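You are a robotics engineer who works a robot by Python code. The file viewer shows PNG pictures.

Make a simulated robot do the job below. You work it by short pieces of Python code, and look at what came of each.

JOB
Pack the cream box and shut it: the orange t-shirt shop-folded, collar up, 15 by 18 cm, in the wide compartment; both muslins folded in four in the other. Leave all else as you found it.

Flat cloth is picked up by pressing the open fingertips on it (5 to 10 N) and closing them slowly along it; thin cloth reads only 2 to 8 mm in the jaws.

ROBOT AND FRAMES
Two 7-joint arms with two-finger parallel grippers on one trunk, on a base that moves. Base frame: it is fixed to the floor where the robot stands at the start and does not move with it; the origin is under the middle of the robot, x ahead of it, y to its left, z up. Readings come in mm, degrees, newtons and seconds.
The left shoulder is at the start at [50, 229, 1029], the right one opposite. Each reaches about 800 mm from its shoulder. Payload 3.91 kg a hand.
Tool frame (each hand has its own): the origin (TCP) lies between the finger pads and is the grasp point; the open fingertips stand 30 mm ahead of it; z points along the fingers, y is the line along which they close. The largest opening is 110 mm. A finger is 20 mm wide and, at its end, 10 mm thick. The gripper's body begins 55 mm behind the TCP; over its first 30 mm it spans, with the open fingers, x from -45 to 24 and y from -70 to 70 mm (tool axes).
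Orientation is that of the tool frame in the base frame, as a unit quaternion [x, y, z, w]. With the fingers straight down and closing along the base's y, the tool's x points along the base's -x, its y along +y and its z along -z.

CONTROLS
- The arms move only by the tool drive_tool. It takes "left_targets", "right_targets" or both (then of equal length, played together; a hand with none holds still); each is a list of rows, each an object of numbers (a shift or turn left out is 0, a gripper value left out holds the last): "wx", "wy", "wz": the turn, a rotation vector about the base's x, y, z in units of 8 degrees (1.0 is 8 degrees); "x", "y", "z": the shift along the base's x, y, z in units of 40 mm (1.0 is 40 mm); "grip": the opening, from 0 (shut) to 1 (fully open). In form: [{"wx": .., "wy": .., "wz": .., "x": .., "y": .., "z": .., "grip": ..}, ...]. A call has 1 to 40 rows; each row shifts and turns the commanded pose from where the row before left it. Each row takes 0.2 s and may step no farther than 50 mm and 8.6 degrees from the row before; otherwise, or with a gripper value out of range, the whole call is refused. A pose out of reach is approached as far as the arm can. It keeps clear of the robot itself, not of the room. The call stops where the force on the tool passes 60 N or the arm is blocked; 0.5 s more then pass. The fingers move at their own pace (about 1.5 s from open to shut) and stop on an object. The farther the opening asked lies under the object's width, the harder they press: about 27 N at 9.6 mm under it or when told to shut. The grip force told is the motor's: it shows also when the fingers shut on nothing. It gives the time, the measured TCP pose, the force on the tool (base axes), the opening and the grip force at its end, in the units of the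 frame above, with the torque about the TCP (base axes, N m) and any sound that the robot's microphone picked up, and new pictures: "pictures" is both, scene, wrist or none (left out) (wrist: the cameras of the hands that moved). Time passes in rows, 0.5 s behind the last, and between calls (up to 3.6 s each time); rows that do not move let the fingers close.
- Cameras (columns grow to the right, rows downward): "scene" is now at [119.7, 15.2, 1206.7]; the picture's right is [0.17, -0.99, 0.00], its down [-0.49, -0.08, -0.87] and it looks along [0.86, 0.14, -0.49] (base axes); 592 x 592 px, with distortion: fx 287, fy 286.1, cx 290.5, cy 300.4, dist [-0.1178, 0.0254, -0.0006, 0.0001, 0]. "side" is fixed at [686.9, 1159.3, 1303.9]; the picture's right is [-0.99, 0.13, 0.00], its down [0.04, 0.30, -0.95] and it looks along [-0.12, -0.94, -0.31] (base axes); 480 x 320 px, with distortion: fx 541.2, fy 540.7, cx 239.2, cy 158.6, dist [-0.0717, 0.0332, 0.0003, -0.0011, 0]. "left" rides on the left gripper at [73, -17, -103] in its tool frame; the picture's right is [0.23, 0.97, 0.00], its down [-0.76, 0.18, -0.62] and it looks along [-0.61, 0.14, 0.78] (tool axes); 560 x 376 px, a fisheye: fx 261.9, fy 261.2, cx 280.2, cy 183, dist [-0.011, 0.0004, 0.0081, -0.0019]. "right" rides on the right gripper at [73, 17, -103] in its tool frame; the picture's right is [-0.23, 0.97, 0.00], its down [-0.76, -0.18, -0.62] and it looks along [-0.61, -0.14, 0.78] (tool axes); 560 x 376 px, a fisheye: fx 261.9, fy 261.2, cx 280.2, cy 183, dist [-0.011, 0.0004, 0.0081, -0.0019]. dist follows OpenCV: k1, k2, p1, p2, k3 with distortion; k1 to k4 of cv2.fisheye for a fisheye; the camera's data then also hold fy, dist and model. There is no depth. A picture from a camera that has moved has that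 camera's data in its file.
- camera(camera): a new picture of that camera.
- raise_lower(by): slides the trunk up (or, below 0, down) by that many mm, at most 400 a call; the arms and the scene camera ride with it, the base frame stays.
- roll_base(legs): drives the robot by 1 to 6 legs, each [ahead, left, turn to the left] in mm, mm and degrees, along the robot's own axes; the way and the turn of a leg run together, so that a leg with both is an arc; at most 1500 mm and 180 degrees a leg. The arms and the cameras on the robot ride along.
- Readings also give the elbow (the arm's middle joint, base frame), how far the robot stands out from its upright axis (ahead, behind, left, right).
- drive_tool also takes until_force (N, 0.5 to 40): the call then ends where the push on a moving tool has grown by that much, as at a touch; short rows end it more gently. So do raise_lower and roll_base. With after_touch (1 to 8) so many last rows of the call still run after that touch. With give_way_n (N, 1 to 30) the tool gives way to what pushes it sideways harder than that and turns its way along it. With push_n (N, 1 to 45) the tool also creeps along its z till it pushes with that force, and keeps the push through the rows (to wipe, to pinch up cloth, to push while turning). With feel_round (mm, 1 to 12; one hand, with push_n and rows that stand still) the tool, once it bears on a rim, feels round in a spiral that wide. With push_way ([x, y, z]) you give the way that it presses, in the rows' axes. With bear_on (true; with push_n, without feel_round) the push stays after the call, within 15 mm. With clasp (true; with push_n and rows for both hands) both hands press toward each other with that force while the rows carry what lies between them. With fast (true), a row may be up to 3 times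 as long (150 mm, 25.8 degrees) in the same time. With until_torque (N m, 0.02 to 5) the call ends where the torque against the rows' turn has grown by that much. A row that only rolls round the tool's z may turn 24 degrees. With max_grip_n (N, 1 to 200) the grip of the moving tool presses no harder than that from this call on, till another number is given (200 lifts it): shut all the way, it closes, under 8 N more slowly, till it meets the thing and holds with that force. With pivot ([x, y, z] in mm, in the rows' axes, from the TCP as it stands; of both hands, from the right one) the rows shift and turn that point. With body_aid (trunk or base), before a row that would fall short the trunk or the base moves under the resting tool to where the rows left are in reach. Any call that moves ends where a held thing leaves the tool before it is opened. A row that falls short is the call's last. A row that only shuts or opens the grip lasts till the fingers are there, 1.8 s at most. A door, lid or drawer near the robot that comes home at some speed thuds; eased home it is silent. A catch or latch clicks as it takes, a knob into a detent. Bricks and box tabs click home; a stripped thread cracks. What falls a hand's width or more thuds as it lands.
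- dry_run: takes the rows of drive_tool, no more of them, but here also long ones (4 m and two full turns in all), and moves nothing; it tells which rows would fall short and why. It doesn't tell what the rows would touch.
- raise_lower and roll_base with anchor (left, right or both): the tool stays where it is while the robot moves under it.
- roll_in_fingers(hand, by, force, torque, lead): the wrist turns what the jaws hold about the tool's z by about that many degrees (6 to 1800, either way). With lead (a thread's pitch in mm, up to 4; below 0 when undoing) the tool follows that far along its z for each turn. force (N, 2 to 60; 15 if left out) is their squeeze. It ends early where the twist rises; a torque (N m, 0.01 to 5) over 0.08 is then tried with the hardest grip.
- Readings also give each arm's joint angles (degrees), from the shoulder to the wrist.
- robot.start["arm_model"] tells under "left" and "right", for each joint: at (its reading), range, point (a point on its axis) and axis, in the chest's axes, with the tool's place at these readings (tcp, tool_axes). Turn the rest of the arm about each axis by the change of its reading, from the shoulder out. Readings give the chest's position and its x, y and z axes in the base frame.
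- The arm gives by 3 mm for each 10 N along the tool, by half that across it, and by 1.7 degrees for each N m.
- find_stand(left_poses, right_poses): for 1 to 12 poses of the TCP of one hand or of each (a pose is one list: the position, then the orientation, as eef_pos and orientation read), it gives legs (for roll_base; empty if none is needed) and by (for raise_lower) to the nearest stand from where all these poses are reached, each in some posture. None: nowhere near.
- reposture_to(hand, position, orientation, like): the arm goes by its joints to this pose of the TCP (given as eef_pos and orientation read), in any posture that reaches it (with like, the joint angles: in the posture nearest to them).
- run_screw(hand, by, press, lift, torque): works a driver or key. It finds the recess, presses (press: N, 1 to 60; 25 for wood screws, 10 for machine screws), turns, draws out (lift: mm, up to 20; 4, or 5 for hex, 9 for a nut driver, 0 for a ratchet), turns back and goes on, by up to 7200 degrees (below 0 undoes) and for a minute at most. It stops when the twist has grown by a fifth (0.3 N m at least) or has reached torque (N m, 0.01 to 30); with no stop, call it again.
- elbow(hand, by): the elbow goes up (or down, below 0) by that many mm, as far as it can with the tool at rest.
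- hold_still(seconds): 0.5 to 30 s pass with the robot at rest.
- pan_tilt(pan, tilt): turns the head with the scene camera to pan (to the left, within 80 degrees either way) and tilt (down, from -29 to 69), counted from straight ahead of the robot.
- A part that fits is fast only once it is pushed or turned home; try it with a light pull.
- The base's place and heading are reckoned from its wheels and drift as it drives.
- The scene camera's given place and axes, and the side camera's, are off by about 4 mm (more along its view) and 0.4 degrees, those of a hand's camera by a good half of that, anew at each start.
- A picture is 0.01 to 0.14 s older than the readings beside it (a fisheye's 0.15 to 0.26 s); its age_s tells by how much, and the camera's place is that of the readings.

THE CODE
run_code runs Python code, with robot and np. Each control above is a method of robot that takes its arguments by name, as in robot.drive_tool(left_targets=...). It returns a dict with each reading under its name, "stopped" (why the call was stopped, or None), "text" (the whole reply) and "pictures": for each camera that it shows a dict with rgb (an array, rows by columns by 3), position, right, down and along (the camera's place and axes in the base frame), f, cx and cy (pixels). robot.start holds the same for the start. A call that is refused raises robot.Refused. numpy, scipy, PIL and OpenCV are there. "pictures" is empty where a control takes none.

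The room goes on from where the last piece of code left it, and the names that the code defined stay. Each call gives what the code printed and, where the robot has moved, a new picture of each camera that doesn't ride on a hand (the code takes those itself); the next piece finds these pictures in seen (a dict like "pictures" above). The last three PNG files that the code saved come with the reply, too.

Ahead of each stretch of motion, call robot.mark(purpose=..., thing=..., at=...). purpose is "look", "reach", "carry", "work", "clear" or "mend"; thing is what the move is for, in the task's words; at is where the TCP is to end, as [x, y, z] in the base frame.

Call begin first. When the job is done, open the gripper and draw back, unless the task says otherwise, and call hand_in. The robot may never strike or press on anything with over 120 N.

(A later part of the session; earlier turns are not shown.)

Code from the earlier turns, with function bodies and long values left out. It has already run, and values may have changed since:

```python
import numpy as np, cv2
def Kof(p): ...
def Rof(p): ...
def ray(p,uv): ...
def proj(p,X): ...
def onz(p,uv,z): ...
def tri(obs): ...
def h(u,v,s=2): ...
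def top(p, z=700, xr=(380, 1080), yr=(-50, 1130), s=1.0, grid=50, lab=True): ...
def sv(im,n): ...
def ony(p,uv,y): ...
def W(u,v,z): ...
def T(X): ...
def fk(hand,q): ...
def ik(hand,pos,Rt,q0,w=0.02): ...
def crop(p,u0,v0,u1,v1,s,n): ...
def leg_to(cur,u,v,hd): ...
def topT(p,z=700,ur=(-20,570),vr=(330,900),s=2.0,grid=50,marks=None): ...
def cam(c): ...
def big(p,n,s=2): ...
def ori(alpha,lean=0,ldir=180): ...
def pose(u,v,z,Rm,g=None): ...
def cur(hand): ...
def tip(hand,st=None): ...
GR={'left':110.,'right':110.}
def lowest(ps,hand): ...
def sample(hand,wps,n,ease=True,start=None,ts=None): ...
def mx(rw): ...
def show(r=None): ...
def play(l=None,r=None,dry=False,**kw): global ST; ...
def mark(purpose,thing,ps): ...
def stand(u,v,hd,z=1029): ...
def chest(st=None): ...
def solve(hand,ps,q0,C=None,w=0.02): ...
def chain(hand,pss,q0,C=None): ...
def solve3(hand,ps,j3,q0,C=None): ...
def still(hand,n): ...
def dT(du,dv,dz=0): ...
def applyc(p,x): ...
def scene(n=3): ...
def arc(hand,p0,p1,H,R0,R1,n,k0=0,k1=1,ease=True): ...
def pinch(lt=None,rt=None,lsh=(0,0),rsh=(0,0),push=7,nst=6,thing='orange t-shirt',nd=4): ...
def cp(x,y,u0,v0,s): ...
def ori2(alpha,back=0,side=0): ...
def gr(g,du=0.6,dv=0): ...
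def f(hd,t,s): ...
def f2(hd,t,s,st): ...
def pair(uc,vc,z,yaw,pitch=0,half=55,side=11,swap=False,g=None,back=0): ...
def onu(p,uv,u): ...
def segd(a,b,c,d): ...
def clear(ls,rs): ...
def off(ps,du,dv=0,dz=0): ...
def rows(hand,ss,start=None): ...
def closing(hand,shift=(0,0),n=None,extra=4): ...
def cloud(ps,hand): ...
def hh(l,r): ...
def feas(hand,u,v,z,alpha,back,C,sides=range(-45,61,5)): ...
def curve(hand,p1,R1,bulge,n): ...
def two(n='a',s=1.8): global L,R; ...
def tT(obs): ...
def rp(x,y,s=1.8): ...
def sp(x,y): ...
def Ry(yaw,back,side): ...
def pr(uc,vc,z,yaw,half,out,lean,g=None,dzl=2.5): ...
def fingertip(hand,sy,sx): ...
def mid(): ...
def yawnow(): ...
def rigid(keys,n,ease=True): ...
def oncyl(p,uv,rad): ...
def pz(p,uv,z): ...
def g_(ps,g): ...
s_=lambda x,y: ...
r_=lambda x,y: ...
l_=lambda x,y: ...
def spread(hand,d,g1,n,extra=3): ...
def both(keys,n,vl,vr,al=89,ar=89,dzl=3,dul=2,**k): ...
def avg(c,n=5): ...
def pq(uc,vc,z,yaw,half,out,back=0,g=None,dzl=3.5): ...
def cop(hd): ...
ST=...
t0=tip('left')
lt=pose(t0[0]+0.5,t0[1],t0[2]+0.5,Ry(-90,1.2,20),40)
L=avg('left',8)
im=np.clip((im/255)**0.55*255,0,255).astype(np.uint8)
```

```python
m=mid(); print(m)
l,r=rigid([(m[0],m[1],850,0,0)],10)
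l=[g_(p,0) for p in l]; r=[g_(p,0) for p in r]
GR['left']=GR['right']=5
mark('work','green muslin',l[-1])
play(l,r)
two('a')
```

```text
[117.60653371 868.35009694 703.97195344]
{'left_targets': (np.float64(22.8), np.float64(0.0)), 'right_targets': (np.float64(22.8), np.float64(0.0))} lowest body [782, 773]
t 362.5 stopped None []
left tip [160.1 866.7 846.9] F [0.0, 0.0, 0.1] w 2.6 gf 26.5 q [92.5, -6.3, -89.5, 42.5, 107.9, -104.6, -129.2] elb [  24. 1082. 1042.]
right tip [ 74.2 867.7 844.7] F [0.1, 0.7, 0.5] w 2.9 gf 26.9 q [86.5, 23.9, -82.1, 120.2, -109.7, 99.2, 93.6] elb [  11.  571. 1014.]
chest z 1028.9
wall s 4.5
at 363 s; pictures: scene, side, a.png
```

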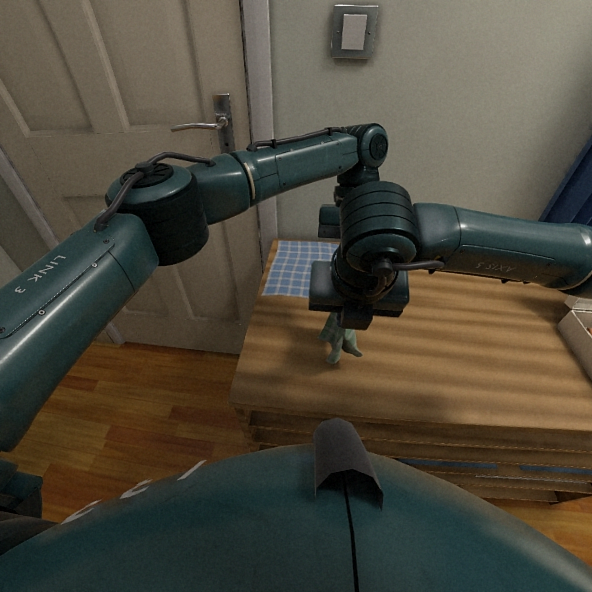

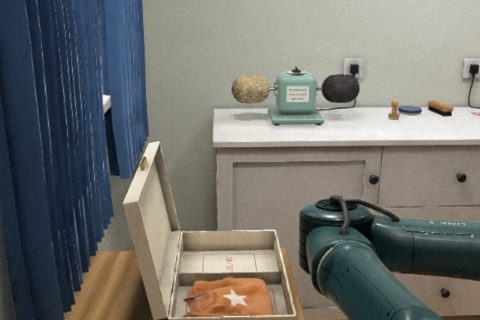

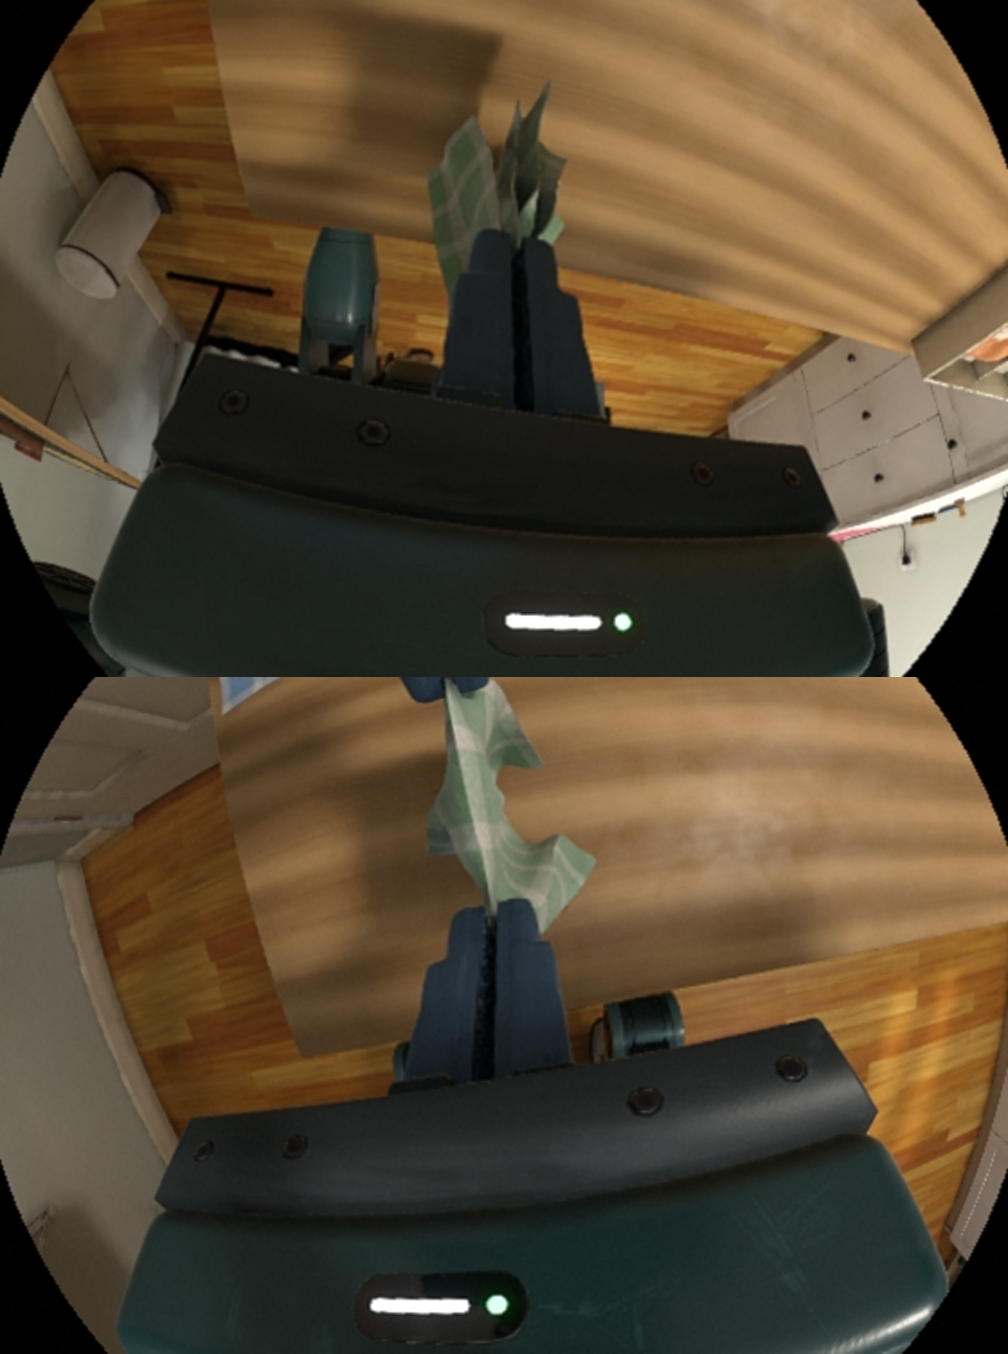

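```python
L=avg('left',6); R=avg('right',6); S=scene(5)
def gam(im,g=0.7): return np.clip((im.astype(float)/255)**g*255,0,255).astype(np.uint8)
a=cv2.resize(gam(L['rgb'][30:170,215:345]),None,fx=5,fy=5,interpolation=cv2.INTER_CUBIC)
b=cv2.resize(gam(R['rgb'][0:140,215:345]),None,fx=5,fy=5,interpolation=cv2.INTER_CUBIC)
sv(np.hstack([a,b]),'b')
sv(cv2.resize(gam(S['rgb'][290:380,295:385]),None,fx=8,fy=8,interpolation=cv2.INTER_CUBIC),'c')
m=mid()
l,r=rigid([(m[0]+5,m[1]+15,875,45,0),(m[0]+10,m[1]+20,885,90,0)],14)
play(l,r,dry=True); clear(l[::3]+[l[-1]],r[::3]+[r[-1]])
```

```text
{'left_targets': (np.float64(12.2), np.float64(10.2)), 'right_targets': (np.float64(10.0), np.float64(10.2))} lowest body [919, 911]
every row is in reach
[  93.   -5.  -89.   44.  108. -104. -126.] 0 [  87.   25.  -82.  121. -109.   98.   91.] 0 fore-L/hand-R 170.0 hand-L/fore-R 222.0 fore/fore 178.0 up 226.0 365.0
[  93.    3.  -88.   54.  111. -100. -110.] 0 [  87.   29.  -80.  122. -107.   94.   74.] 0 fore-L/hand-R 203.0 hand-L/fore-R 222.0 fore/fore 215.0 up 288.0 409.0
[ 94.  16. -87.  72. 113. -90. -78.] 0 [ 86.  36. -75. 119. -99.  87.  37.] 0 fore-L/hand-R 224.0 hand-L/fore-R 222.0 fore/fore 238.0 up 386.0 458.0
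[ 96.  27. -88.  89. 110. -80. -46.] 0 [ 84.  37. -71. 109. -90.  86.  -1.] 0 fore-L/hand-R 224.0 hand-L/fore-R 222.0 fore/fore 238.0 up 454.0 458.0
[ 98.  30. -89.  97. 106. -75. -27.] 0 [ 83.  35. -70. 102. -85.  88. -20.] 0 fore-L/hand-R 224.0 hand-L/fore-R 222.0 fore/fore 238.0 up 458.0 458.0
[ 99.  31. -90.  98. 105. -74. -23.] 0 [ 83.  35. -70. 101. -84.  88. -24.] 0 fore-L/hand-R 224.0 hand-L/fore-R 222.0 fore/fore 238.0 up 458.0 457.0
at 364 s; pictures: scene, side, b.png, c.png
```

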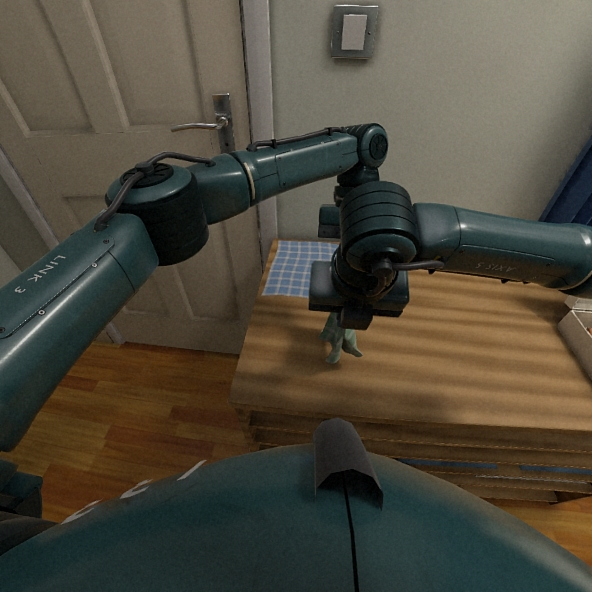

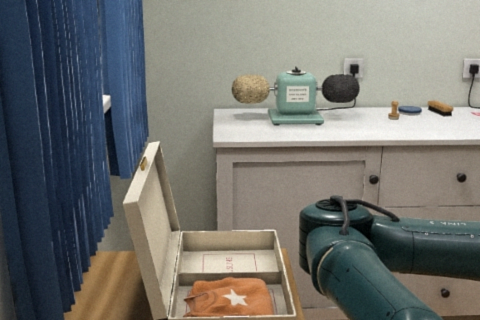

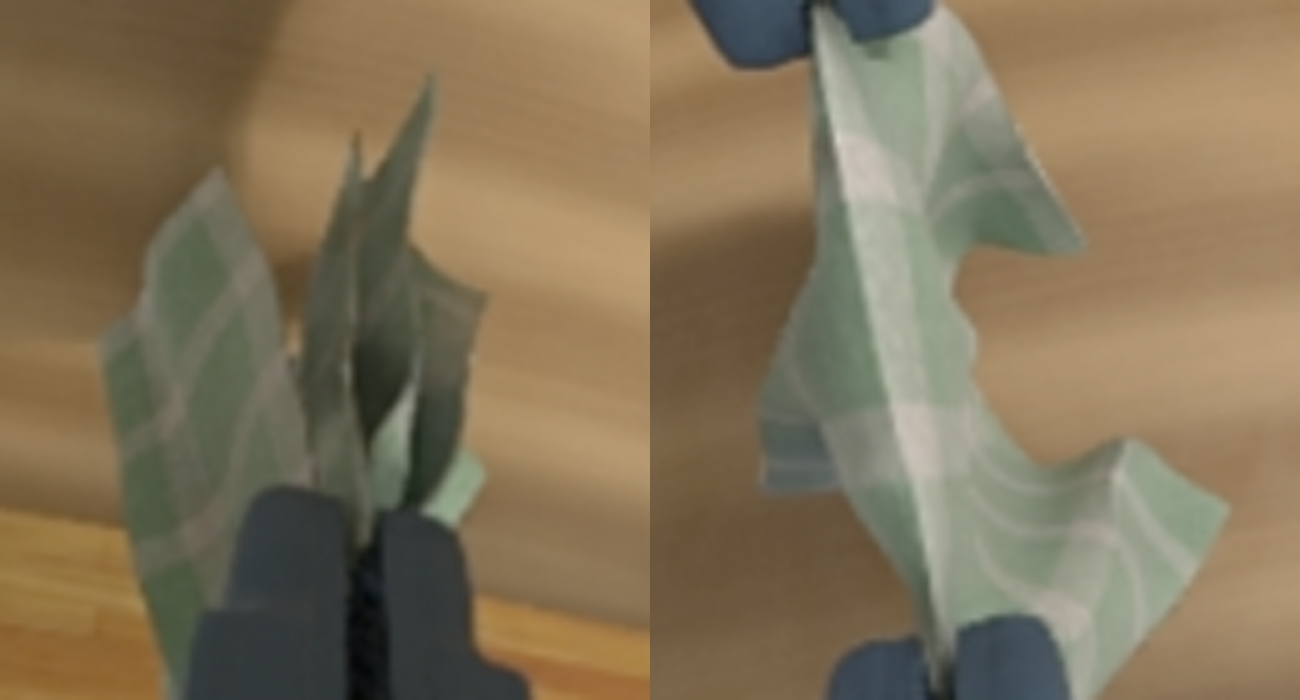

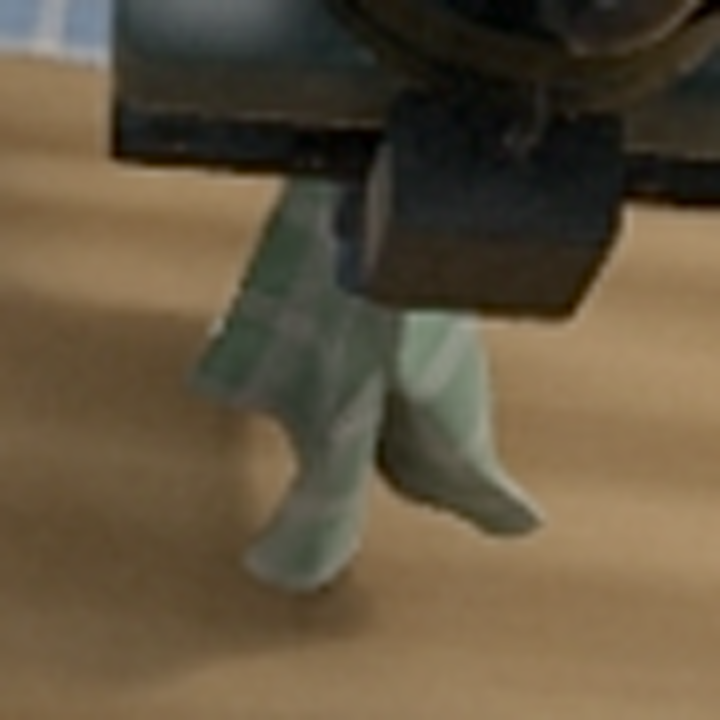

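```python
m=mid()
l,r=rigid([(m[0]+5,m[1]+5,872,45,0),(m[0]+10,m[1]+5,885,90,0)],19)
mark('carry','green muslin',l[-1])
play(l,r)
two('a'); S=scene(5)
sv(cv2.resize(gam(S['rgb'][240:380,270:410]),None,fx=6,fy=6,interpolation=cv2.INTER_CUBIC),'c')
```

```text
{'left_targets': (np.float64(7.7), np.float64(7.6)), 'right_targets': (np.float64(8.2), np.float64(7.6))} lowest body [918, 910]
t 368.1 stopped None []
left tip [127.2 914.7 886.6] F [0.4, 0.2, 0.2] w 2.6 gf 26.9 q [98.8, 27.8, -89.2, 96.9, 104.5, -74.7, -21.5] elb [  -2. 1263. 1070.]
right tip [126.8 829.8 884.3] F [0.3, 0.1, 0.1] w 2.7 gf 26.7 q [85.5, 37.4, -72.3, 101.3, -82.1, 87.2, -25.6] elb [ -22.  504. 1012.]
chest z 1026.0
wall s 6.1
at 368 s; pictures: scene, side, a.png, c.png
```

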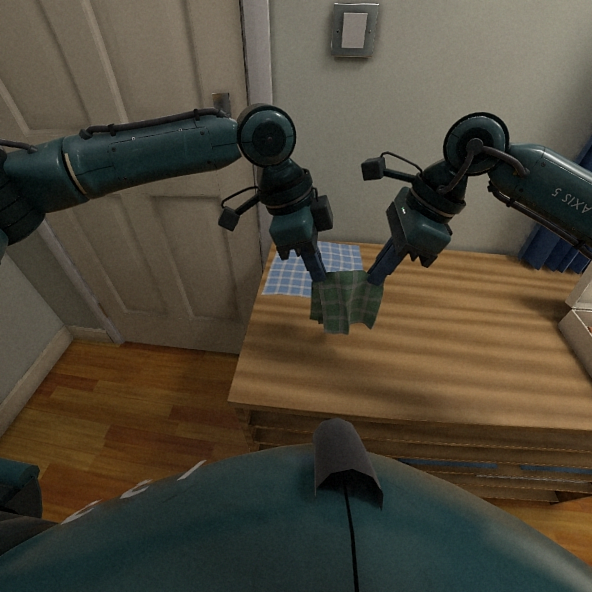

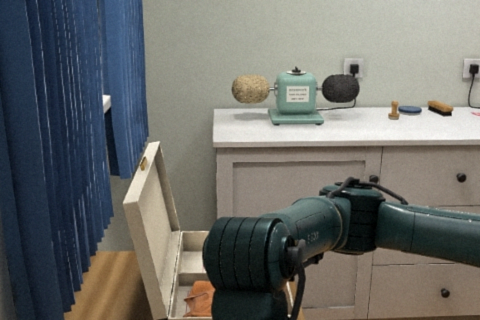

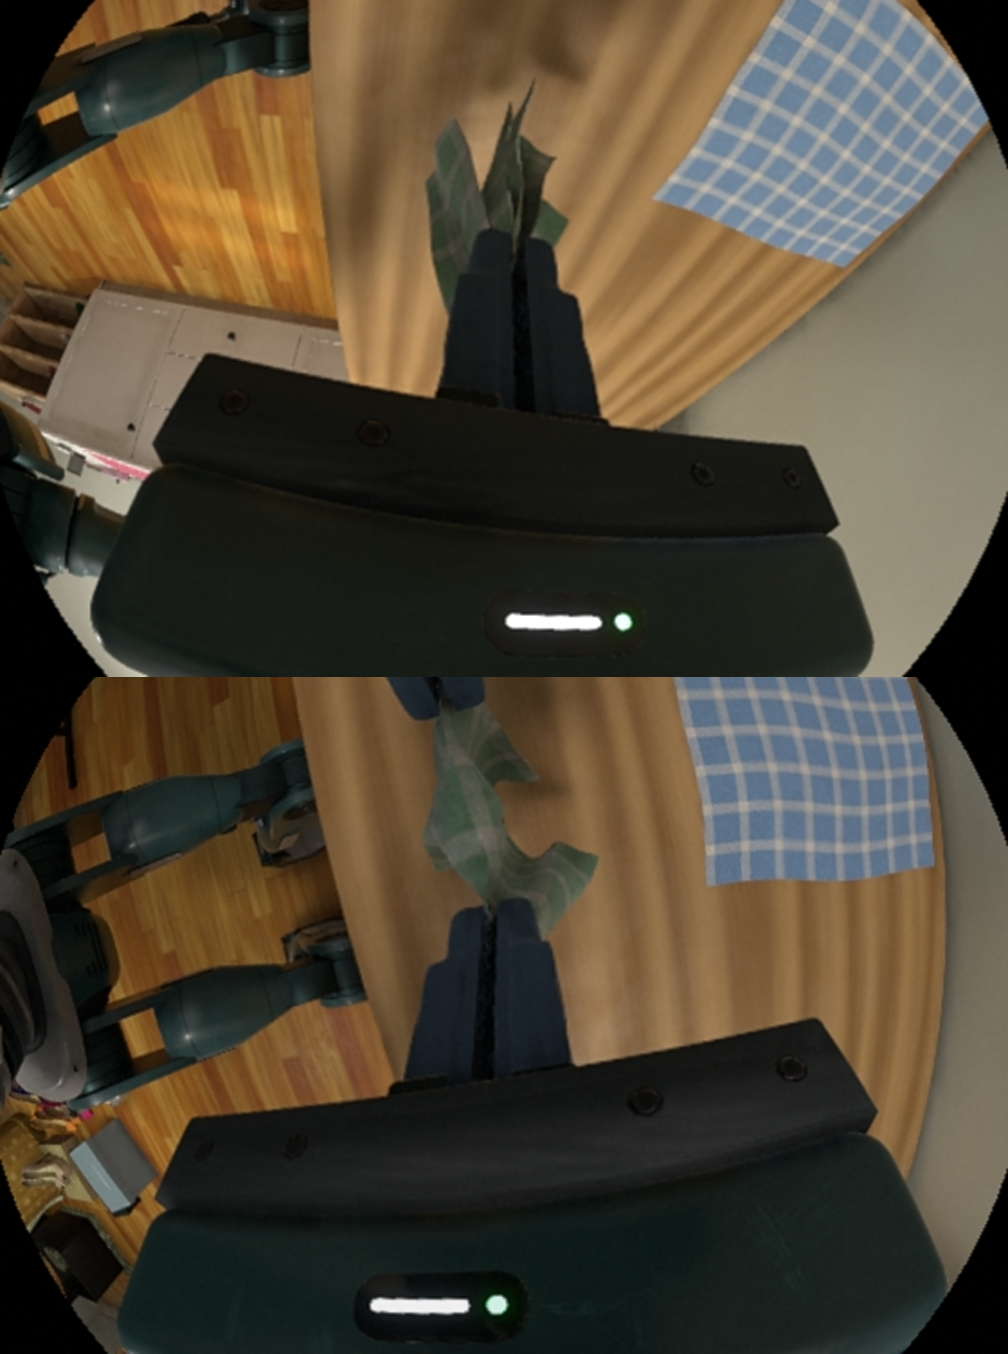

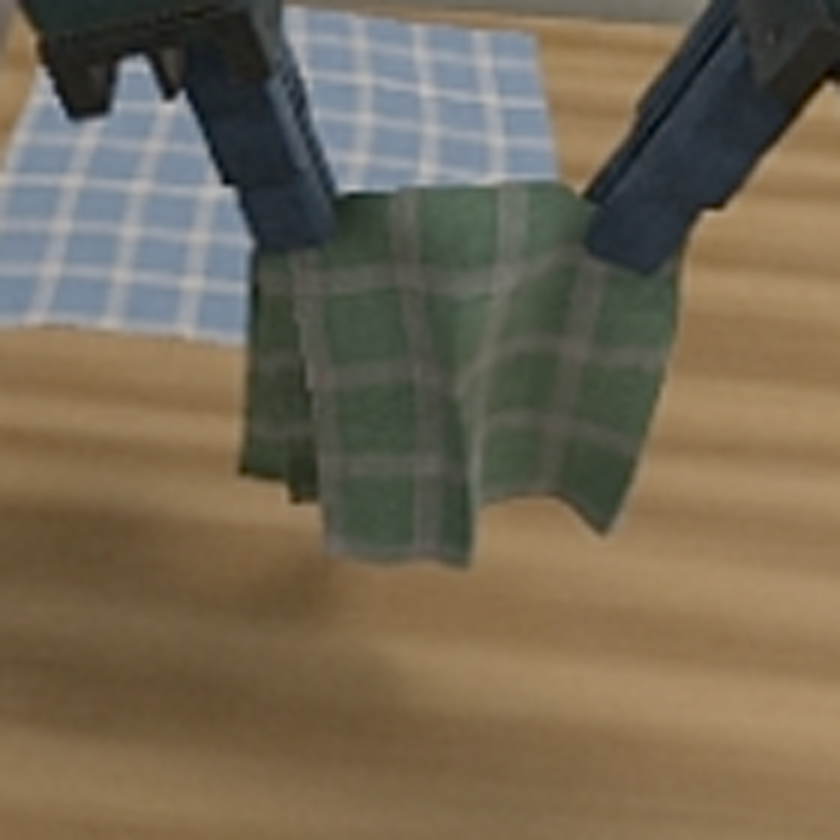

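```python
leg=leg_to(ST['robot x, y, heading'],-335,135,0); print(leg)
robot.mark(purpose='carry',thing='green muslin',at=[round(float(a),1) for a in np.array(ST['left_eef_pos'])+dT(-5,135-907,0)])
ST=robot.roll_base(legs=[leg]); show(); print(ST['robot x, y, heading'])
two('a'); S=scene(5)
sv(topT(S,752,(-40,330),(-60,420),2),'c')
```

```text
[-6.009298004069517, -771.720399883591, -0.10000000000000094]
t 375.6 stopped None []
left tip [121.4 165.2 886.6] F [0.3, 0.0, 0.2] w 2.6 gf 26.7 q [98.8, 27.9, -89.2, 96.8, 104.5, -74.7, -21.6] elb [ -10.  513. 1070.]
right tip [120.7  79.7 884.5] F [-0.2, -0.3, 0.0] w 2.7 gf 26.5 q [85.5, 37.4, -72.3, 101.2, -82.0, 87.2, -25.4] elb [ -27. -246. 1012.]
chest z 1026.0
[106.2, 194.3, -5.1]
at 376 s; pictures: scene, side, a.png, c.png
```

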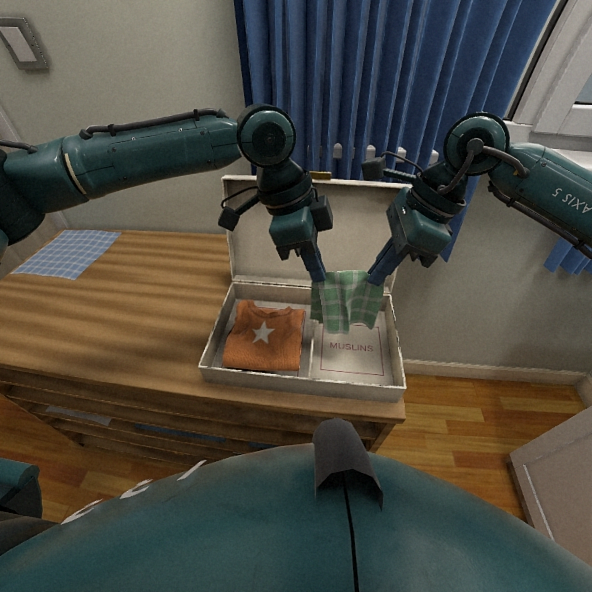

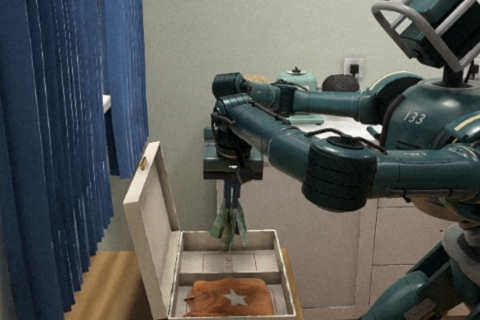

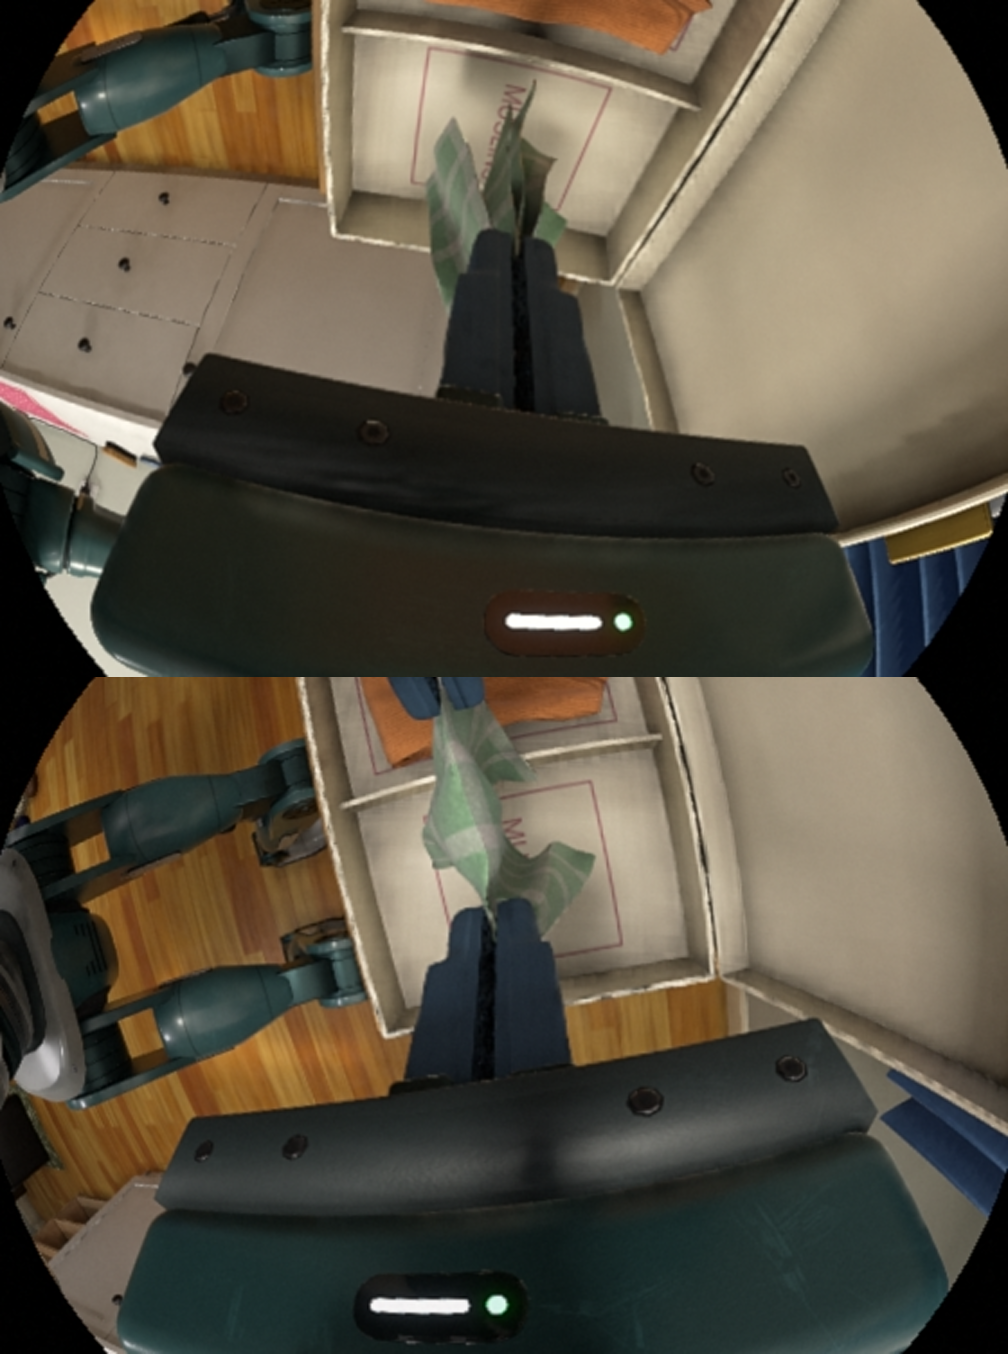

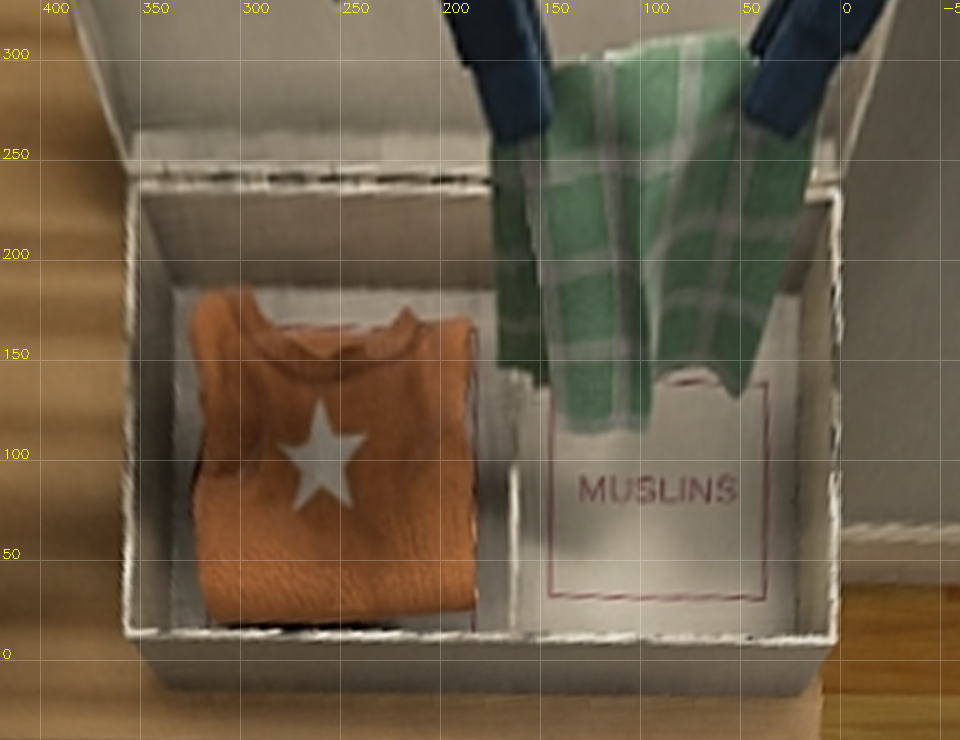

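```python
L=avg('left',5); R=avg('right',5); D=avg('side',6)
a=topT(R,702,(-10,260),(-20,200),3,20); b=topT(L,705,(-10,260),(-20,200),3,20)
sv(np.hstack([b,a]),'a')
a=topT(R,752,(-10,260),(-20,200),3,20); b=topT(L,755,(-10,260),(-20,200),3,20)
sv(np.hstack([b,a]),'b')
sv(cv2.resize(gam(D['rgb'][130:320,110:310]),None,fx=5,fy=5,interpolation=cv2.INTER_CUBIC),'c')
```

```text
at 376 s; pictures: a.png, b.png, c.png
```

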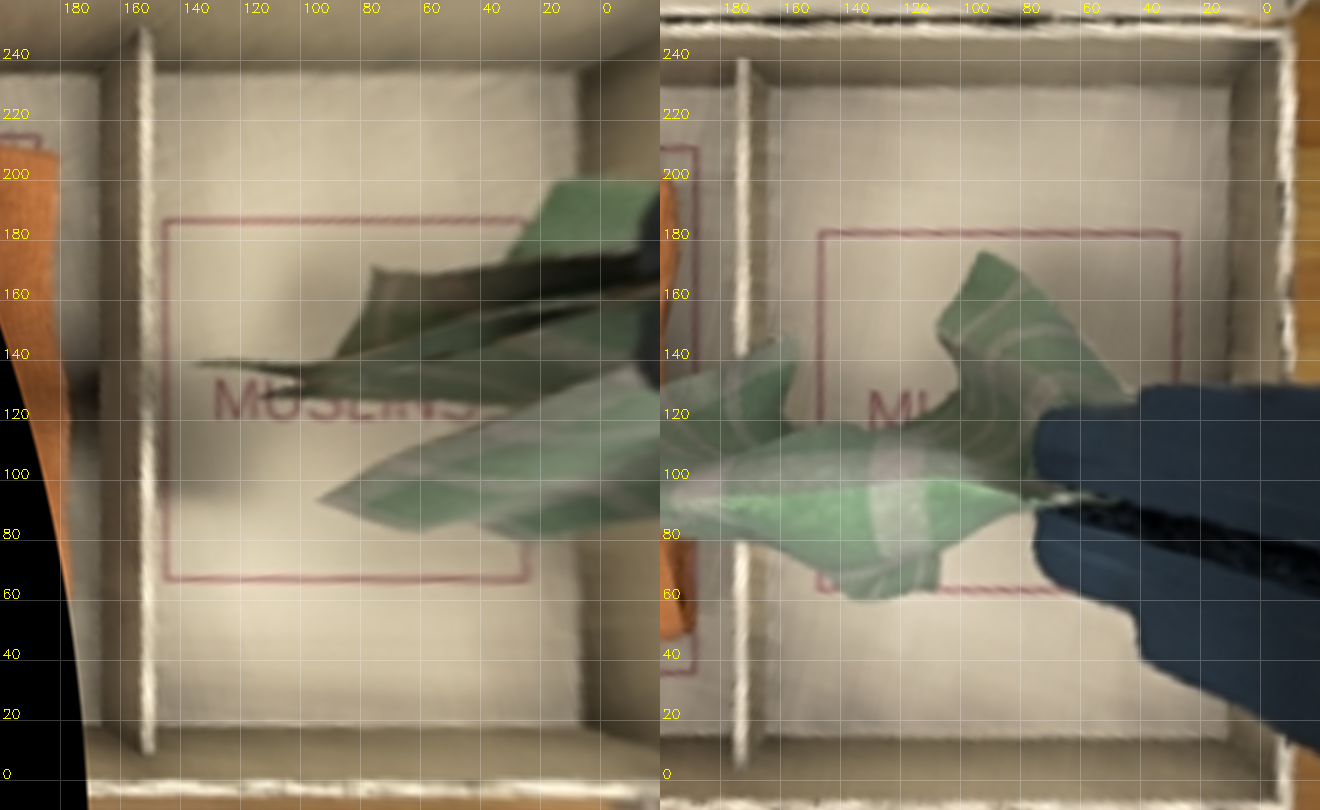

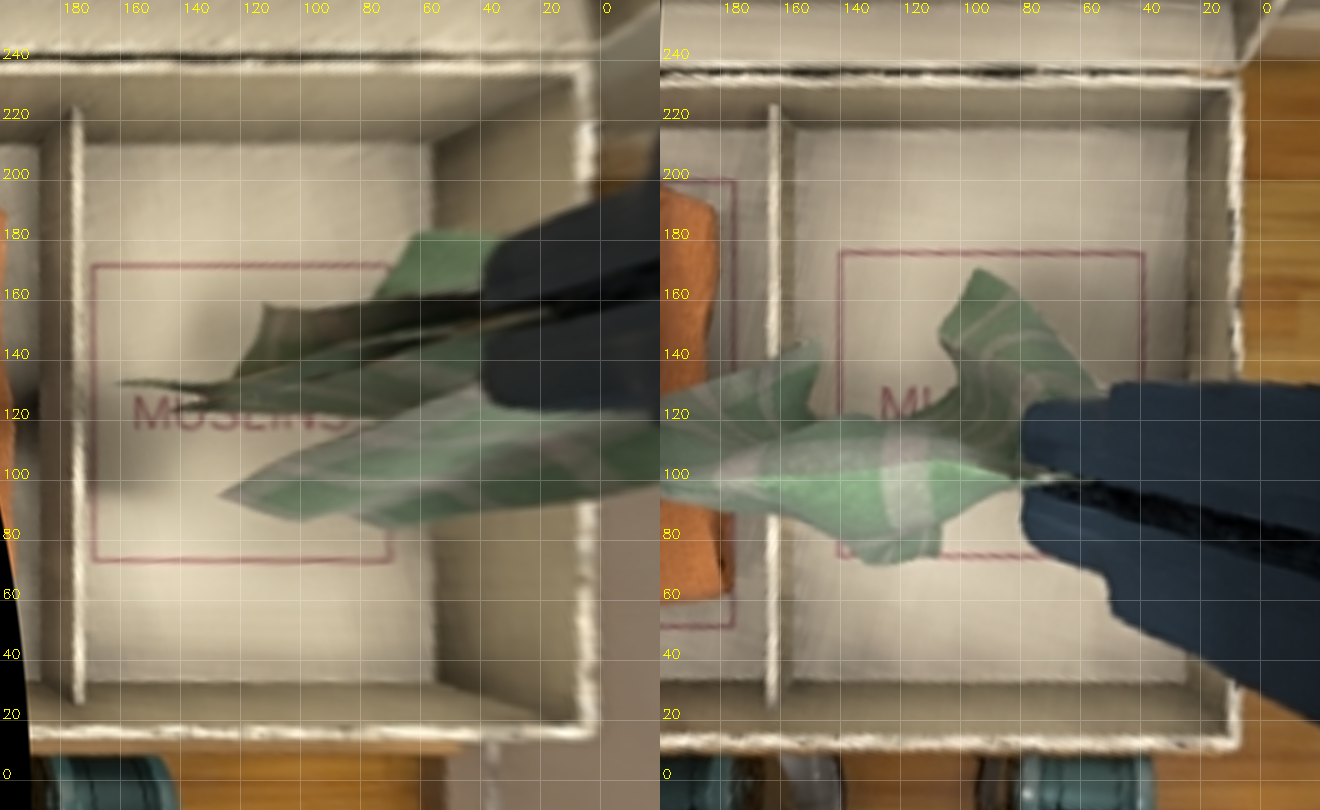

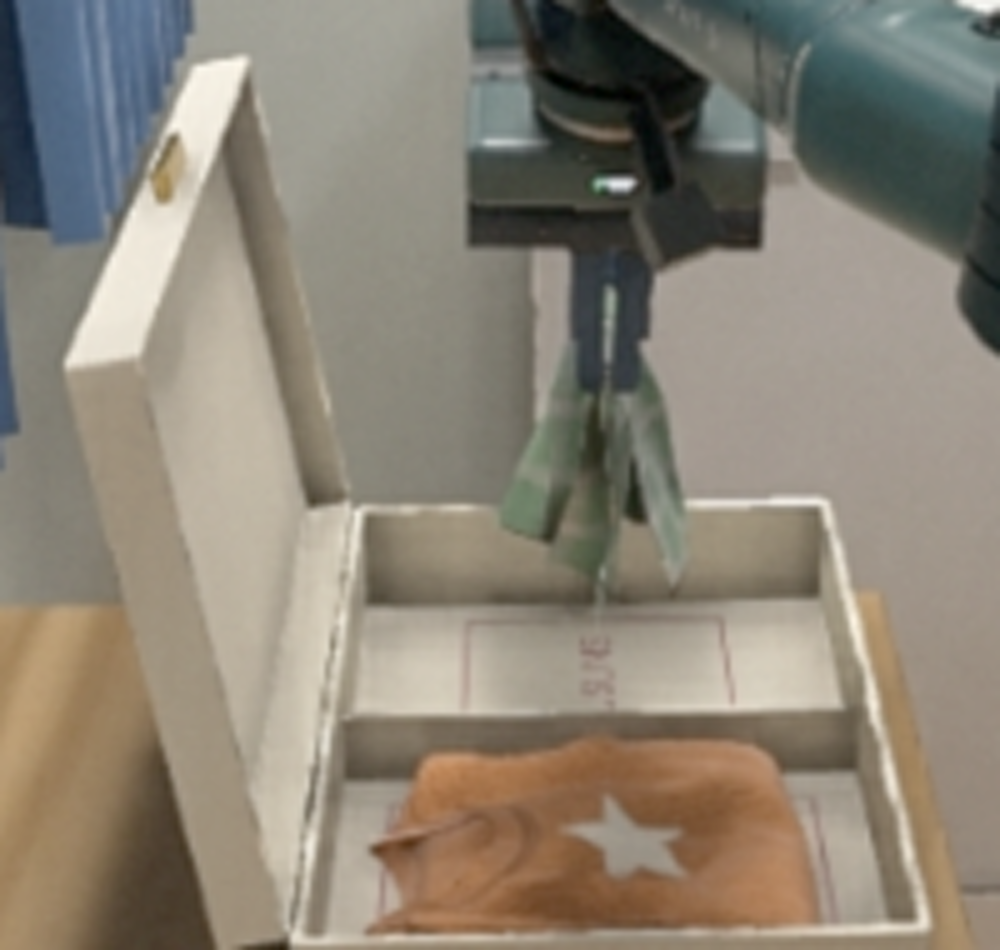

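```python
S=scene(5)
print('near outer, left corner'); tT([(L,h(454,119,1.8)),(D,cp(674,587,110,130,5))]); tT([(L,h(454,119,1.8)),(S,cp(328,556,270,240,6))])
print('inner far left corner'); tT([(L,h(534,80,1.8)),(S,cp(241,472,270,240,6))]); tT([(L,h(534,80,1.8)),(D,cp(597,612,110,130,5))])
print('inner near left corner'); tT([(L,h(511,103,1.8)),(S,cp(290,502,270,240,6))])
print('far right corner'); tT([(R,rp(597,854)),(D,cp(500,522,110,130,5))])
print('lid top right rim'); tT([(L,h(838,540,1.8)),(S,np.array([411.,186.]))])
sv(cv2.resize(gam(S['rgb'][150:420,190:460]),None,fx=4,fy=4,interpolation=cv2.INTER_CUBIC),'c')
```

```text
near outer, left corner
[ 99.9 139.2 776.4] [[6.0, 1.2], [2.7, -0.0]]
[ 93.6 141.6 778. ] [[-0.4, -1.1], [0.5, -0.4]]
inner far left corner
[128.5 170.4 772.3] [[-0.1, -0.2], [0.1, -0.1]]
[133.1 174.1 782.1] [[6.2, 2.6], [2.7, 0.5]]
inner near left corner
[120.4 153.7 770.2] [[-0.4, -1.2], [0.5, -0.4]]
far right corner
[173.2  96.6 786.6] [[6.9, -1.0], [3.0, 0.3]]
lid top right rim
[447.3 -22.3 940.2] [[-14.6, -11.8], [-5.9, -13.3]]
at 376 s; pictures: c.png
```

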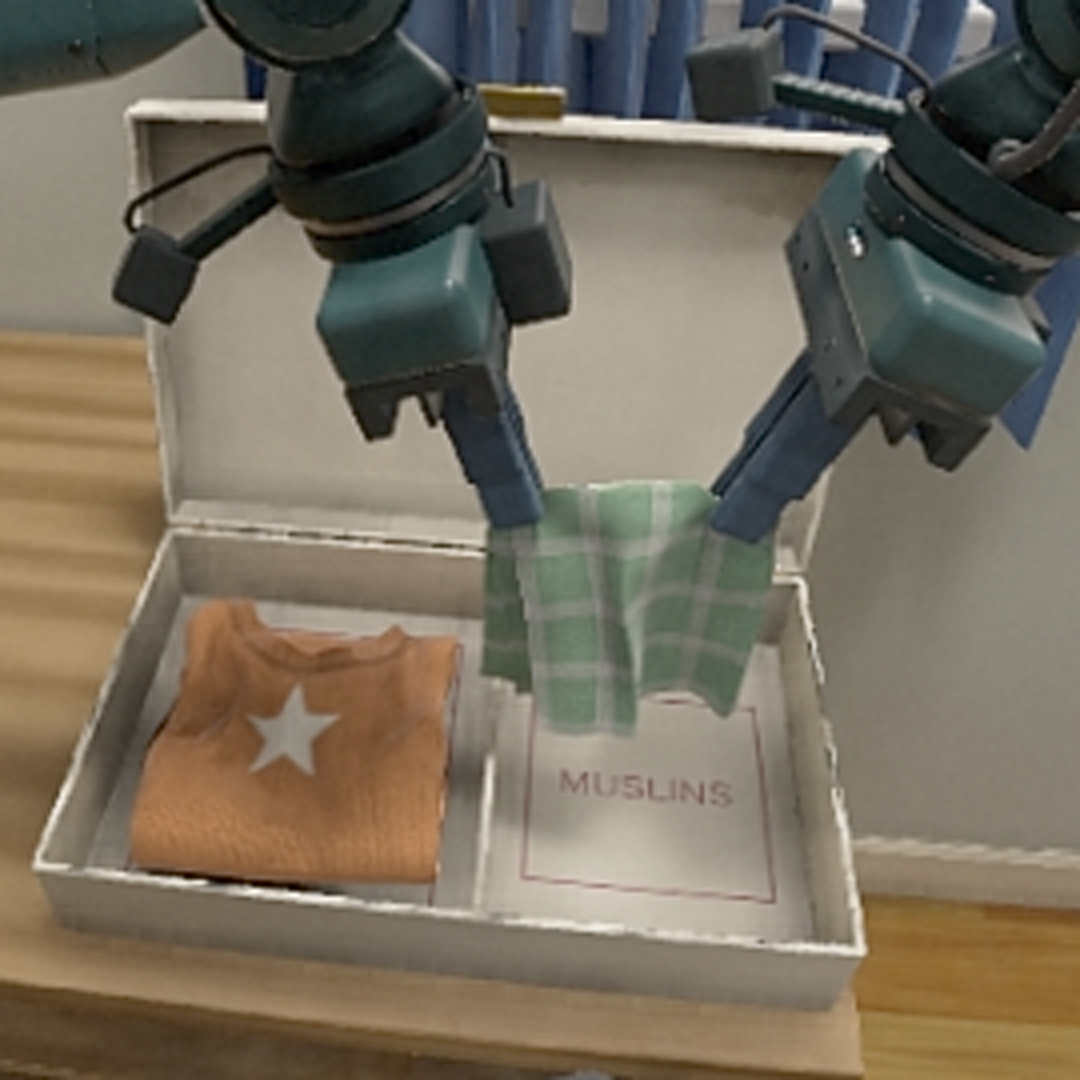

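```python
def boxpts(u0=13,u1=235,v0=7,v1=357,vd=165,zt=753,lid=105):
    P=[]
    for v in np.arange(v0,v1,3): P+= [[u0,v,zt],[u1,v,zt]]
    for u in np.arange(u0,u1,3): P+= [[u,v0,zt],[u,v1,zt],[u,vd,zt-7]]
    Q=[]
    a=np.radians(lid); d=np.array([-np.cos(a),0,np.sin(a)]); nrm=np.array([np.sin(a),0,np.cos(a)])
    for s in np.arange(0,226,3):
        for v in (v0,v1): Q.append(np.array([u1+2,v,zt+2])+s*d)
    for v in np.arange(v0,v1,3):
        Q.append(np.array([u1+2,v,zt+2])+225*d)
        for s in np.arange(0,226,15): Q.append(np.array([u1+2,v,zt+2])+s*d+18*nrm)
    return np.array([W(*p) for p in P]),np.array([W(*p) for p in Q])
def hdist(ps,hand,pts,g):
    p,Rm,_=ps; q=Rm.inv().apply(pts-p); cy=-17 if hand=='left' else 17
    B={'body':([-45,-72,-110],[24,72,-55]),'wrist':([-48,-48,-220],[48,48,-85]),'side':([-72,-25,-135],[-45,25,-90]),'cam':([51,cy-22,-128],[95,cy+22,-88]),
       'fing':([-12,-g/2-16,-55],[12,g/2+16,12]),'ftip':([-10,-g/2-10,12],[10,g/2+10,30])}
    o={k:np.linalg.norm(np.maximum(np.maximum(np.array(a)-q,q-np.array(b)),0),axis=1).min() for k,(a,b) in B.items()}
    k=min(o,key=o.get); return k,round(o[k])
RIM,LID=boxpts()
def laykeys(keys,vc,half,dul=3,dzl=2.5,g=None,out=20):
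    lw=[pose(u+dul,vc+half,z+dzl,ori2(90,b,out),g) for u,z,b in keys]; rw=[pose(u,vc-half,z,ori2(90,b,-out),g) for u,z,b in keys]
    return lw,rw
for hd,o in(('left',20),('right',-20)):
    print(hd,np.degrees((cur(hd)[1]*ori2(90,0,o).inv()).as_rotvec()).round(1))
print(np.linalg.norm(W(*tip('left'))-W(*tip('right'))))
keys=[(170,868,8),(210,828,16),(200,811,16),(166,803,17),(132,786,18),(100,758,20),(80,731,21),(71,714,22)]
lw,rw=laykeys(keys,90,43.8)
for k,a,b in zip(keys,lw,rw): print(k,hdist(a,'left',RIM,3),hdist(a,'left',LID,3),hdist(b,'right',RIM,3),hdist(b,'right',LID,3),hdist(a,'left',RIM,20),hdist(b,'right',RIM,20),round(hh(a,b)))
l=sample('left',lw,26); r=sample('right',rw,26); play(l,r,dry=True); clear(lw[::2]+[lw[-1]],rw[::2]+[rw[-1]])
```

```text
left [-0.2 -1.1  0.4]
right [-0.  -0.1 -0.1]
85.555058714569
(170, 868, 8) ('ftip', 121) ('body', 63) ('ftip', 114) ('body', 57) ('ftip', 120) ('ftip', 113) 17
(210, 828, 16) ('ftip', 77) ('body', 36) ('ftip', 75) ('body', 22) ('ftip', 77) ('ftip', 73) 17
(200, 811, 16) ('ftip', 64) ('body', 41) ('ftip', 60) ('body', 27) ('ftip', 63) ('ftip', 58) 17
(166, 803, 17) ('ftip', 57) ('body', 74) ('ftip', 53) ('body', 59) ('ftip', 55) ('ftip', 51) 17
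(132, 786, 18) ('ftip', 42) ('body', 104) ('ftip', 40) ('body', 89) ('ftip', 40) ('ftip', 38) 17
(100, 758, 20) ('ftip', 23) ('body', 131) ('fing', 24) ('body', 115) ('ftip', 22) ('fing', 23) 17
(80, 731, 21) ('fing', 10) ('body', 145) ('fing', 14) ('body', 129) ('fing', 9) ('fing', 13) 17
(71, 714, 22) ('fing', 4) ('body', 151) ('fing', 8) ('body', 135) ('fing', 3) ('fing', 7) 17
{'left_targets': (np.float64(19.8), np.float64(2.4)), 'right_targets': (np.float64(19.7), np.float64(2.4))} lowest body [757, 748]
every row is in reach
[ 97.  21. -91.  87.  98. -70. -25.] 0 [ 84.  41. -73.  98. -88.  82. -35.] 0 fore-L/hand-R 224.0 hand-L/fore-R 223.0 fore/fore 238.0 up 458.0 458.0
[ 93.  20. -96.  87.  86. -60. -24.] 0 [  78.   41.  -76.   98. -100.   71.  -37.] 0 fore-L/hand-R 224.0 hand-L/fore-R 223.0 fore/fore 238.0 up 458.0 458.0
[ 91.  25. -99. 105.  73. -59.  -8.] 0 [  73.   49.  -78.  116. -108.   68.  -26.] 0 fore-L/hand-R 224.0 hand-L/fore-R 223.0 fore/fore 238.0 up 458.0 454.0
[  83.   26. -103.  116.   54.  -60.    6.] 0 [  64.   53.  -82.  126. -125.   63.  -17.] 0 fore-L/hand-R 224.0 hand-L/fore-R 223.0 fore/fore 238.0 up 458.0 420.0
[  81.   26. -104.  117.   49.  -60.    9.] 0 [  61.   54.  -84.  127. -130.   62.  -16.] 0 fore-L/hand-R 224.0 hand-L/fore-R 223.0 fore/fore 238.0 up 458.0 417.0
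at 376 s; pictures: scene, side
```

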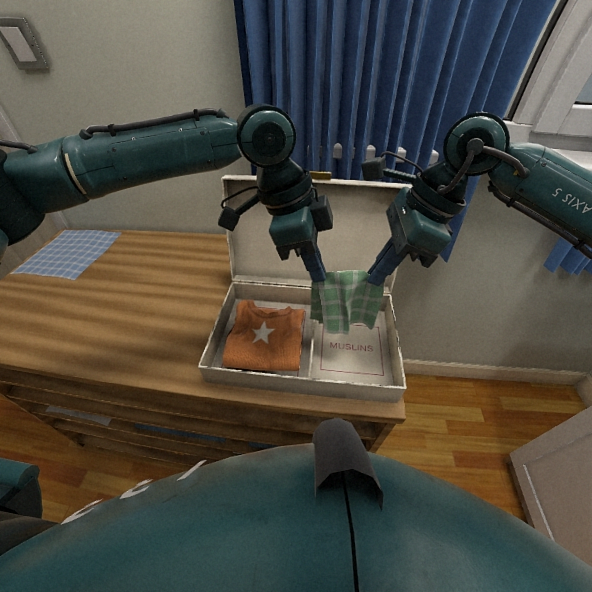

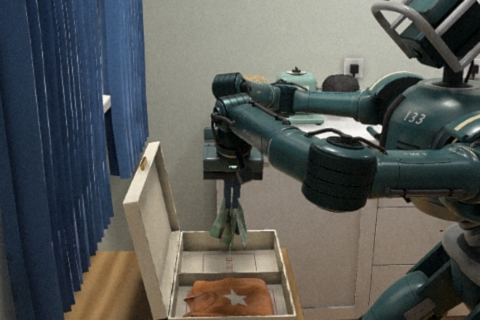

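```python
keys=[(170,868,8),(210,828,16),(200,811,16),(166,803,17),(140,791,18)]
lw,rw=laykeys(keys,88,43.6)
l=sample('left',lw,22); r=sample('right',rw,22)
mark('carry','green muslin',lw[-1])
play(l,r)
two('a'); S=scene(5); D=avg('side',5)
a=cv2.resize(gam(S['rgb'][270:410,280:420]),None,fx=5,fy=5,interpolation=cv2.INTER_CUBIC)
b=cv2.resize(gam(D['rgb'][180:320,160:300]),None,fx=5,fy=5,interpolation=cv2.INTER_CUBIC)
sv(np.hstack([a,b]),'c')
```

```text
{'left_targets': (np.float64(16.2), np.float64(2.1)), 'right_targets': (np.float64(16.1), np.float64(2.1))} lowest body [840, 831]
t 380.7 stopped None []
left tip [142.6 132.1 793.9] F [0.7, 0.0, 0.6] w 2.6 gf 27.2 q [93.1, 23.9, -100.1, 103.5, 75.7, -57.9, -9.0] elb [1.000e+00 4.930e+02 1.039e+03]
right tip [140.4  44.6 791.2] F [0.4, 0.5, 0.2] w 2.6 gf 26.7 q [73.7, 48.6, -77.7, 114.0, -106.9, 68.4, -27.6] elb [ -71. -292.  969.]
chest z 1026.2
wall s 9.2
at 381 s; pictures: scene, side, a.png, c.png
```

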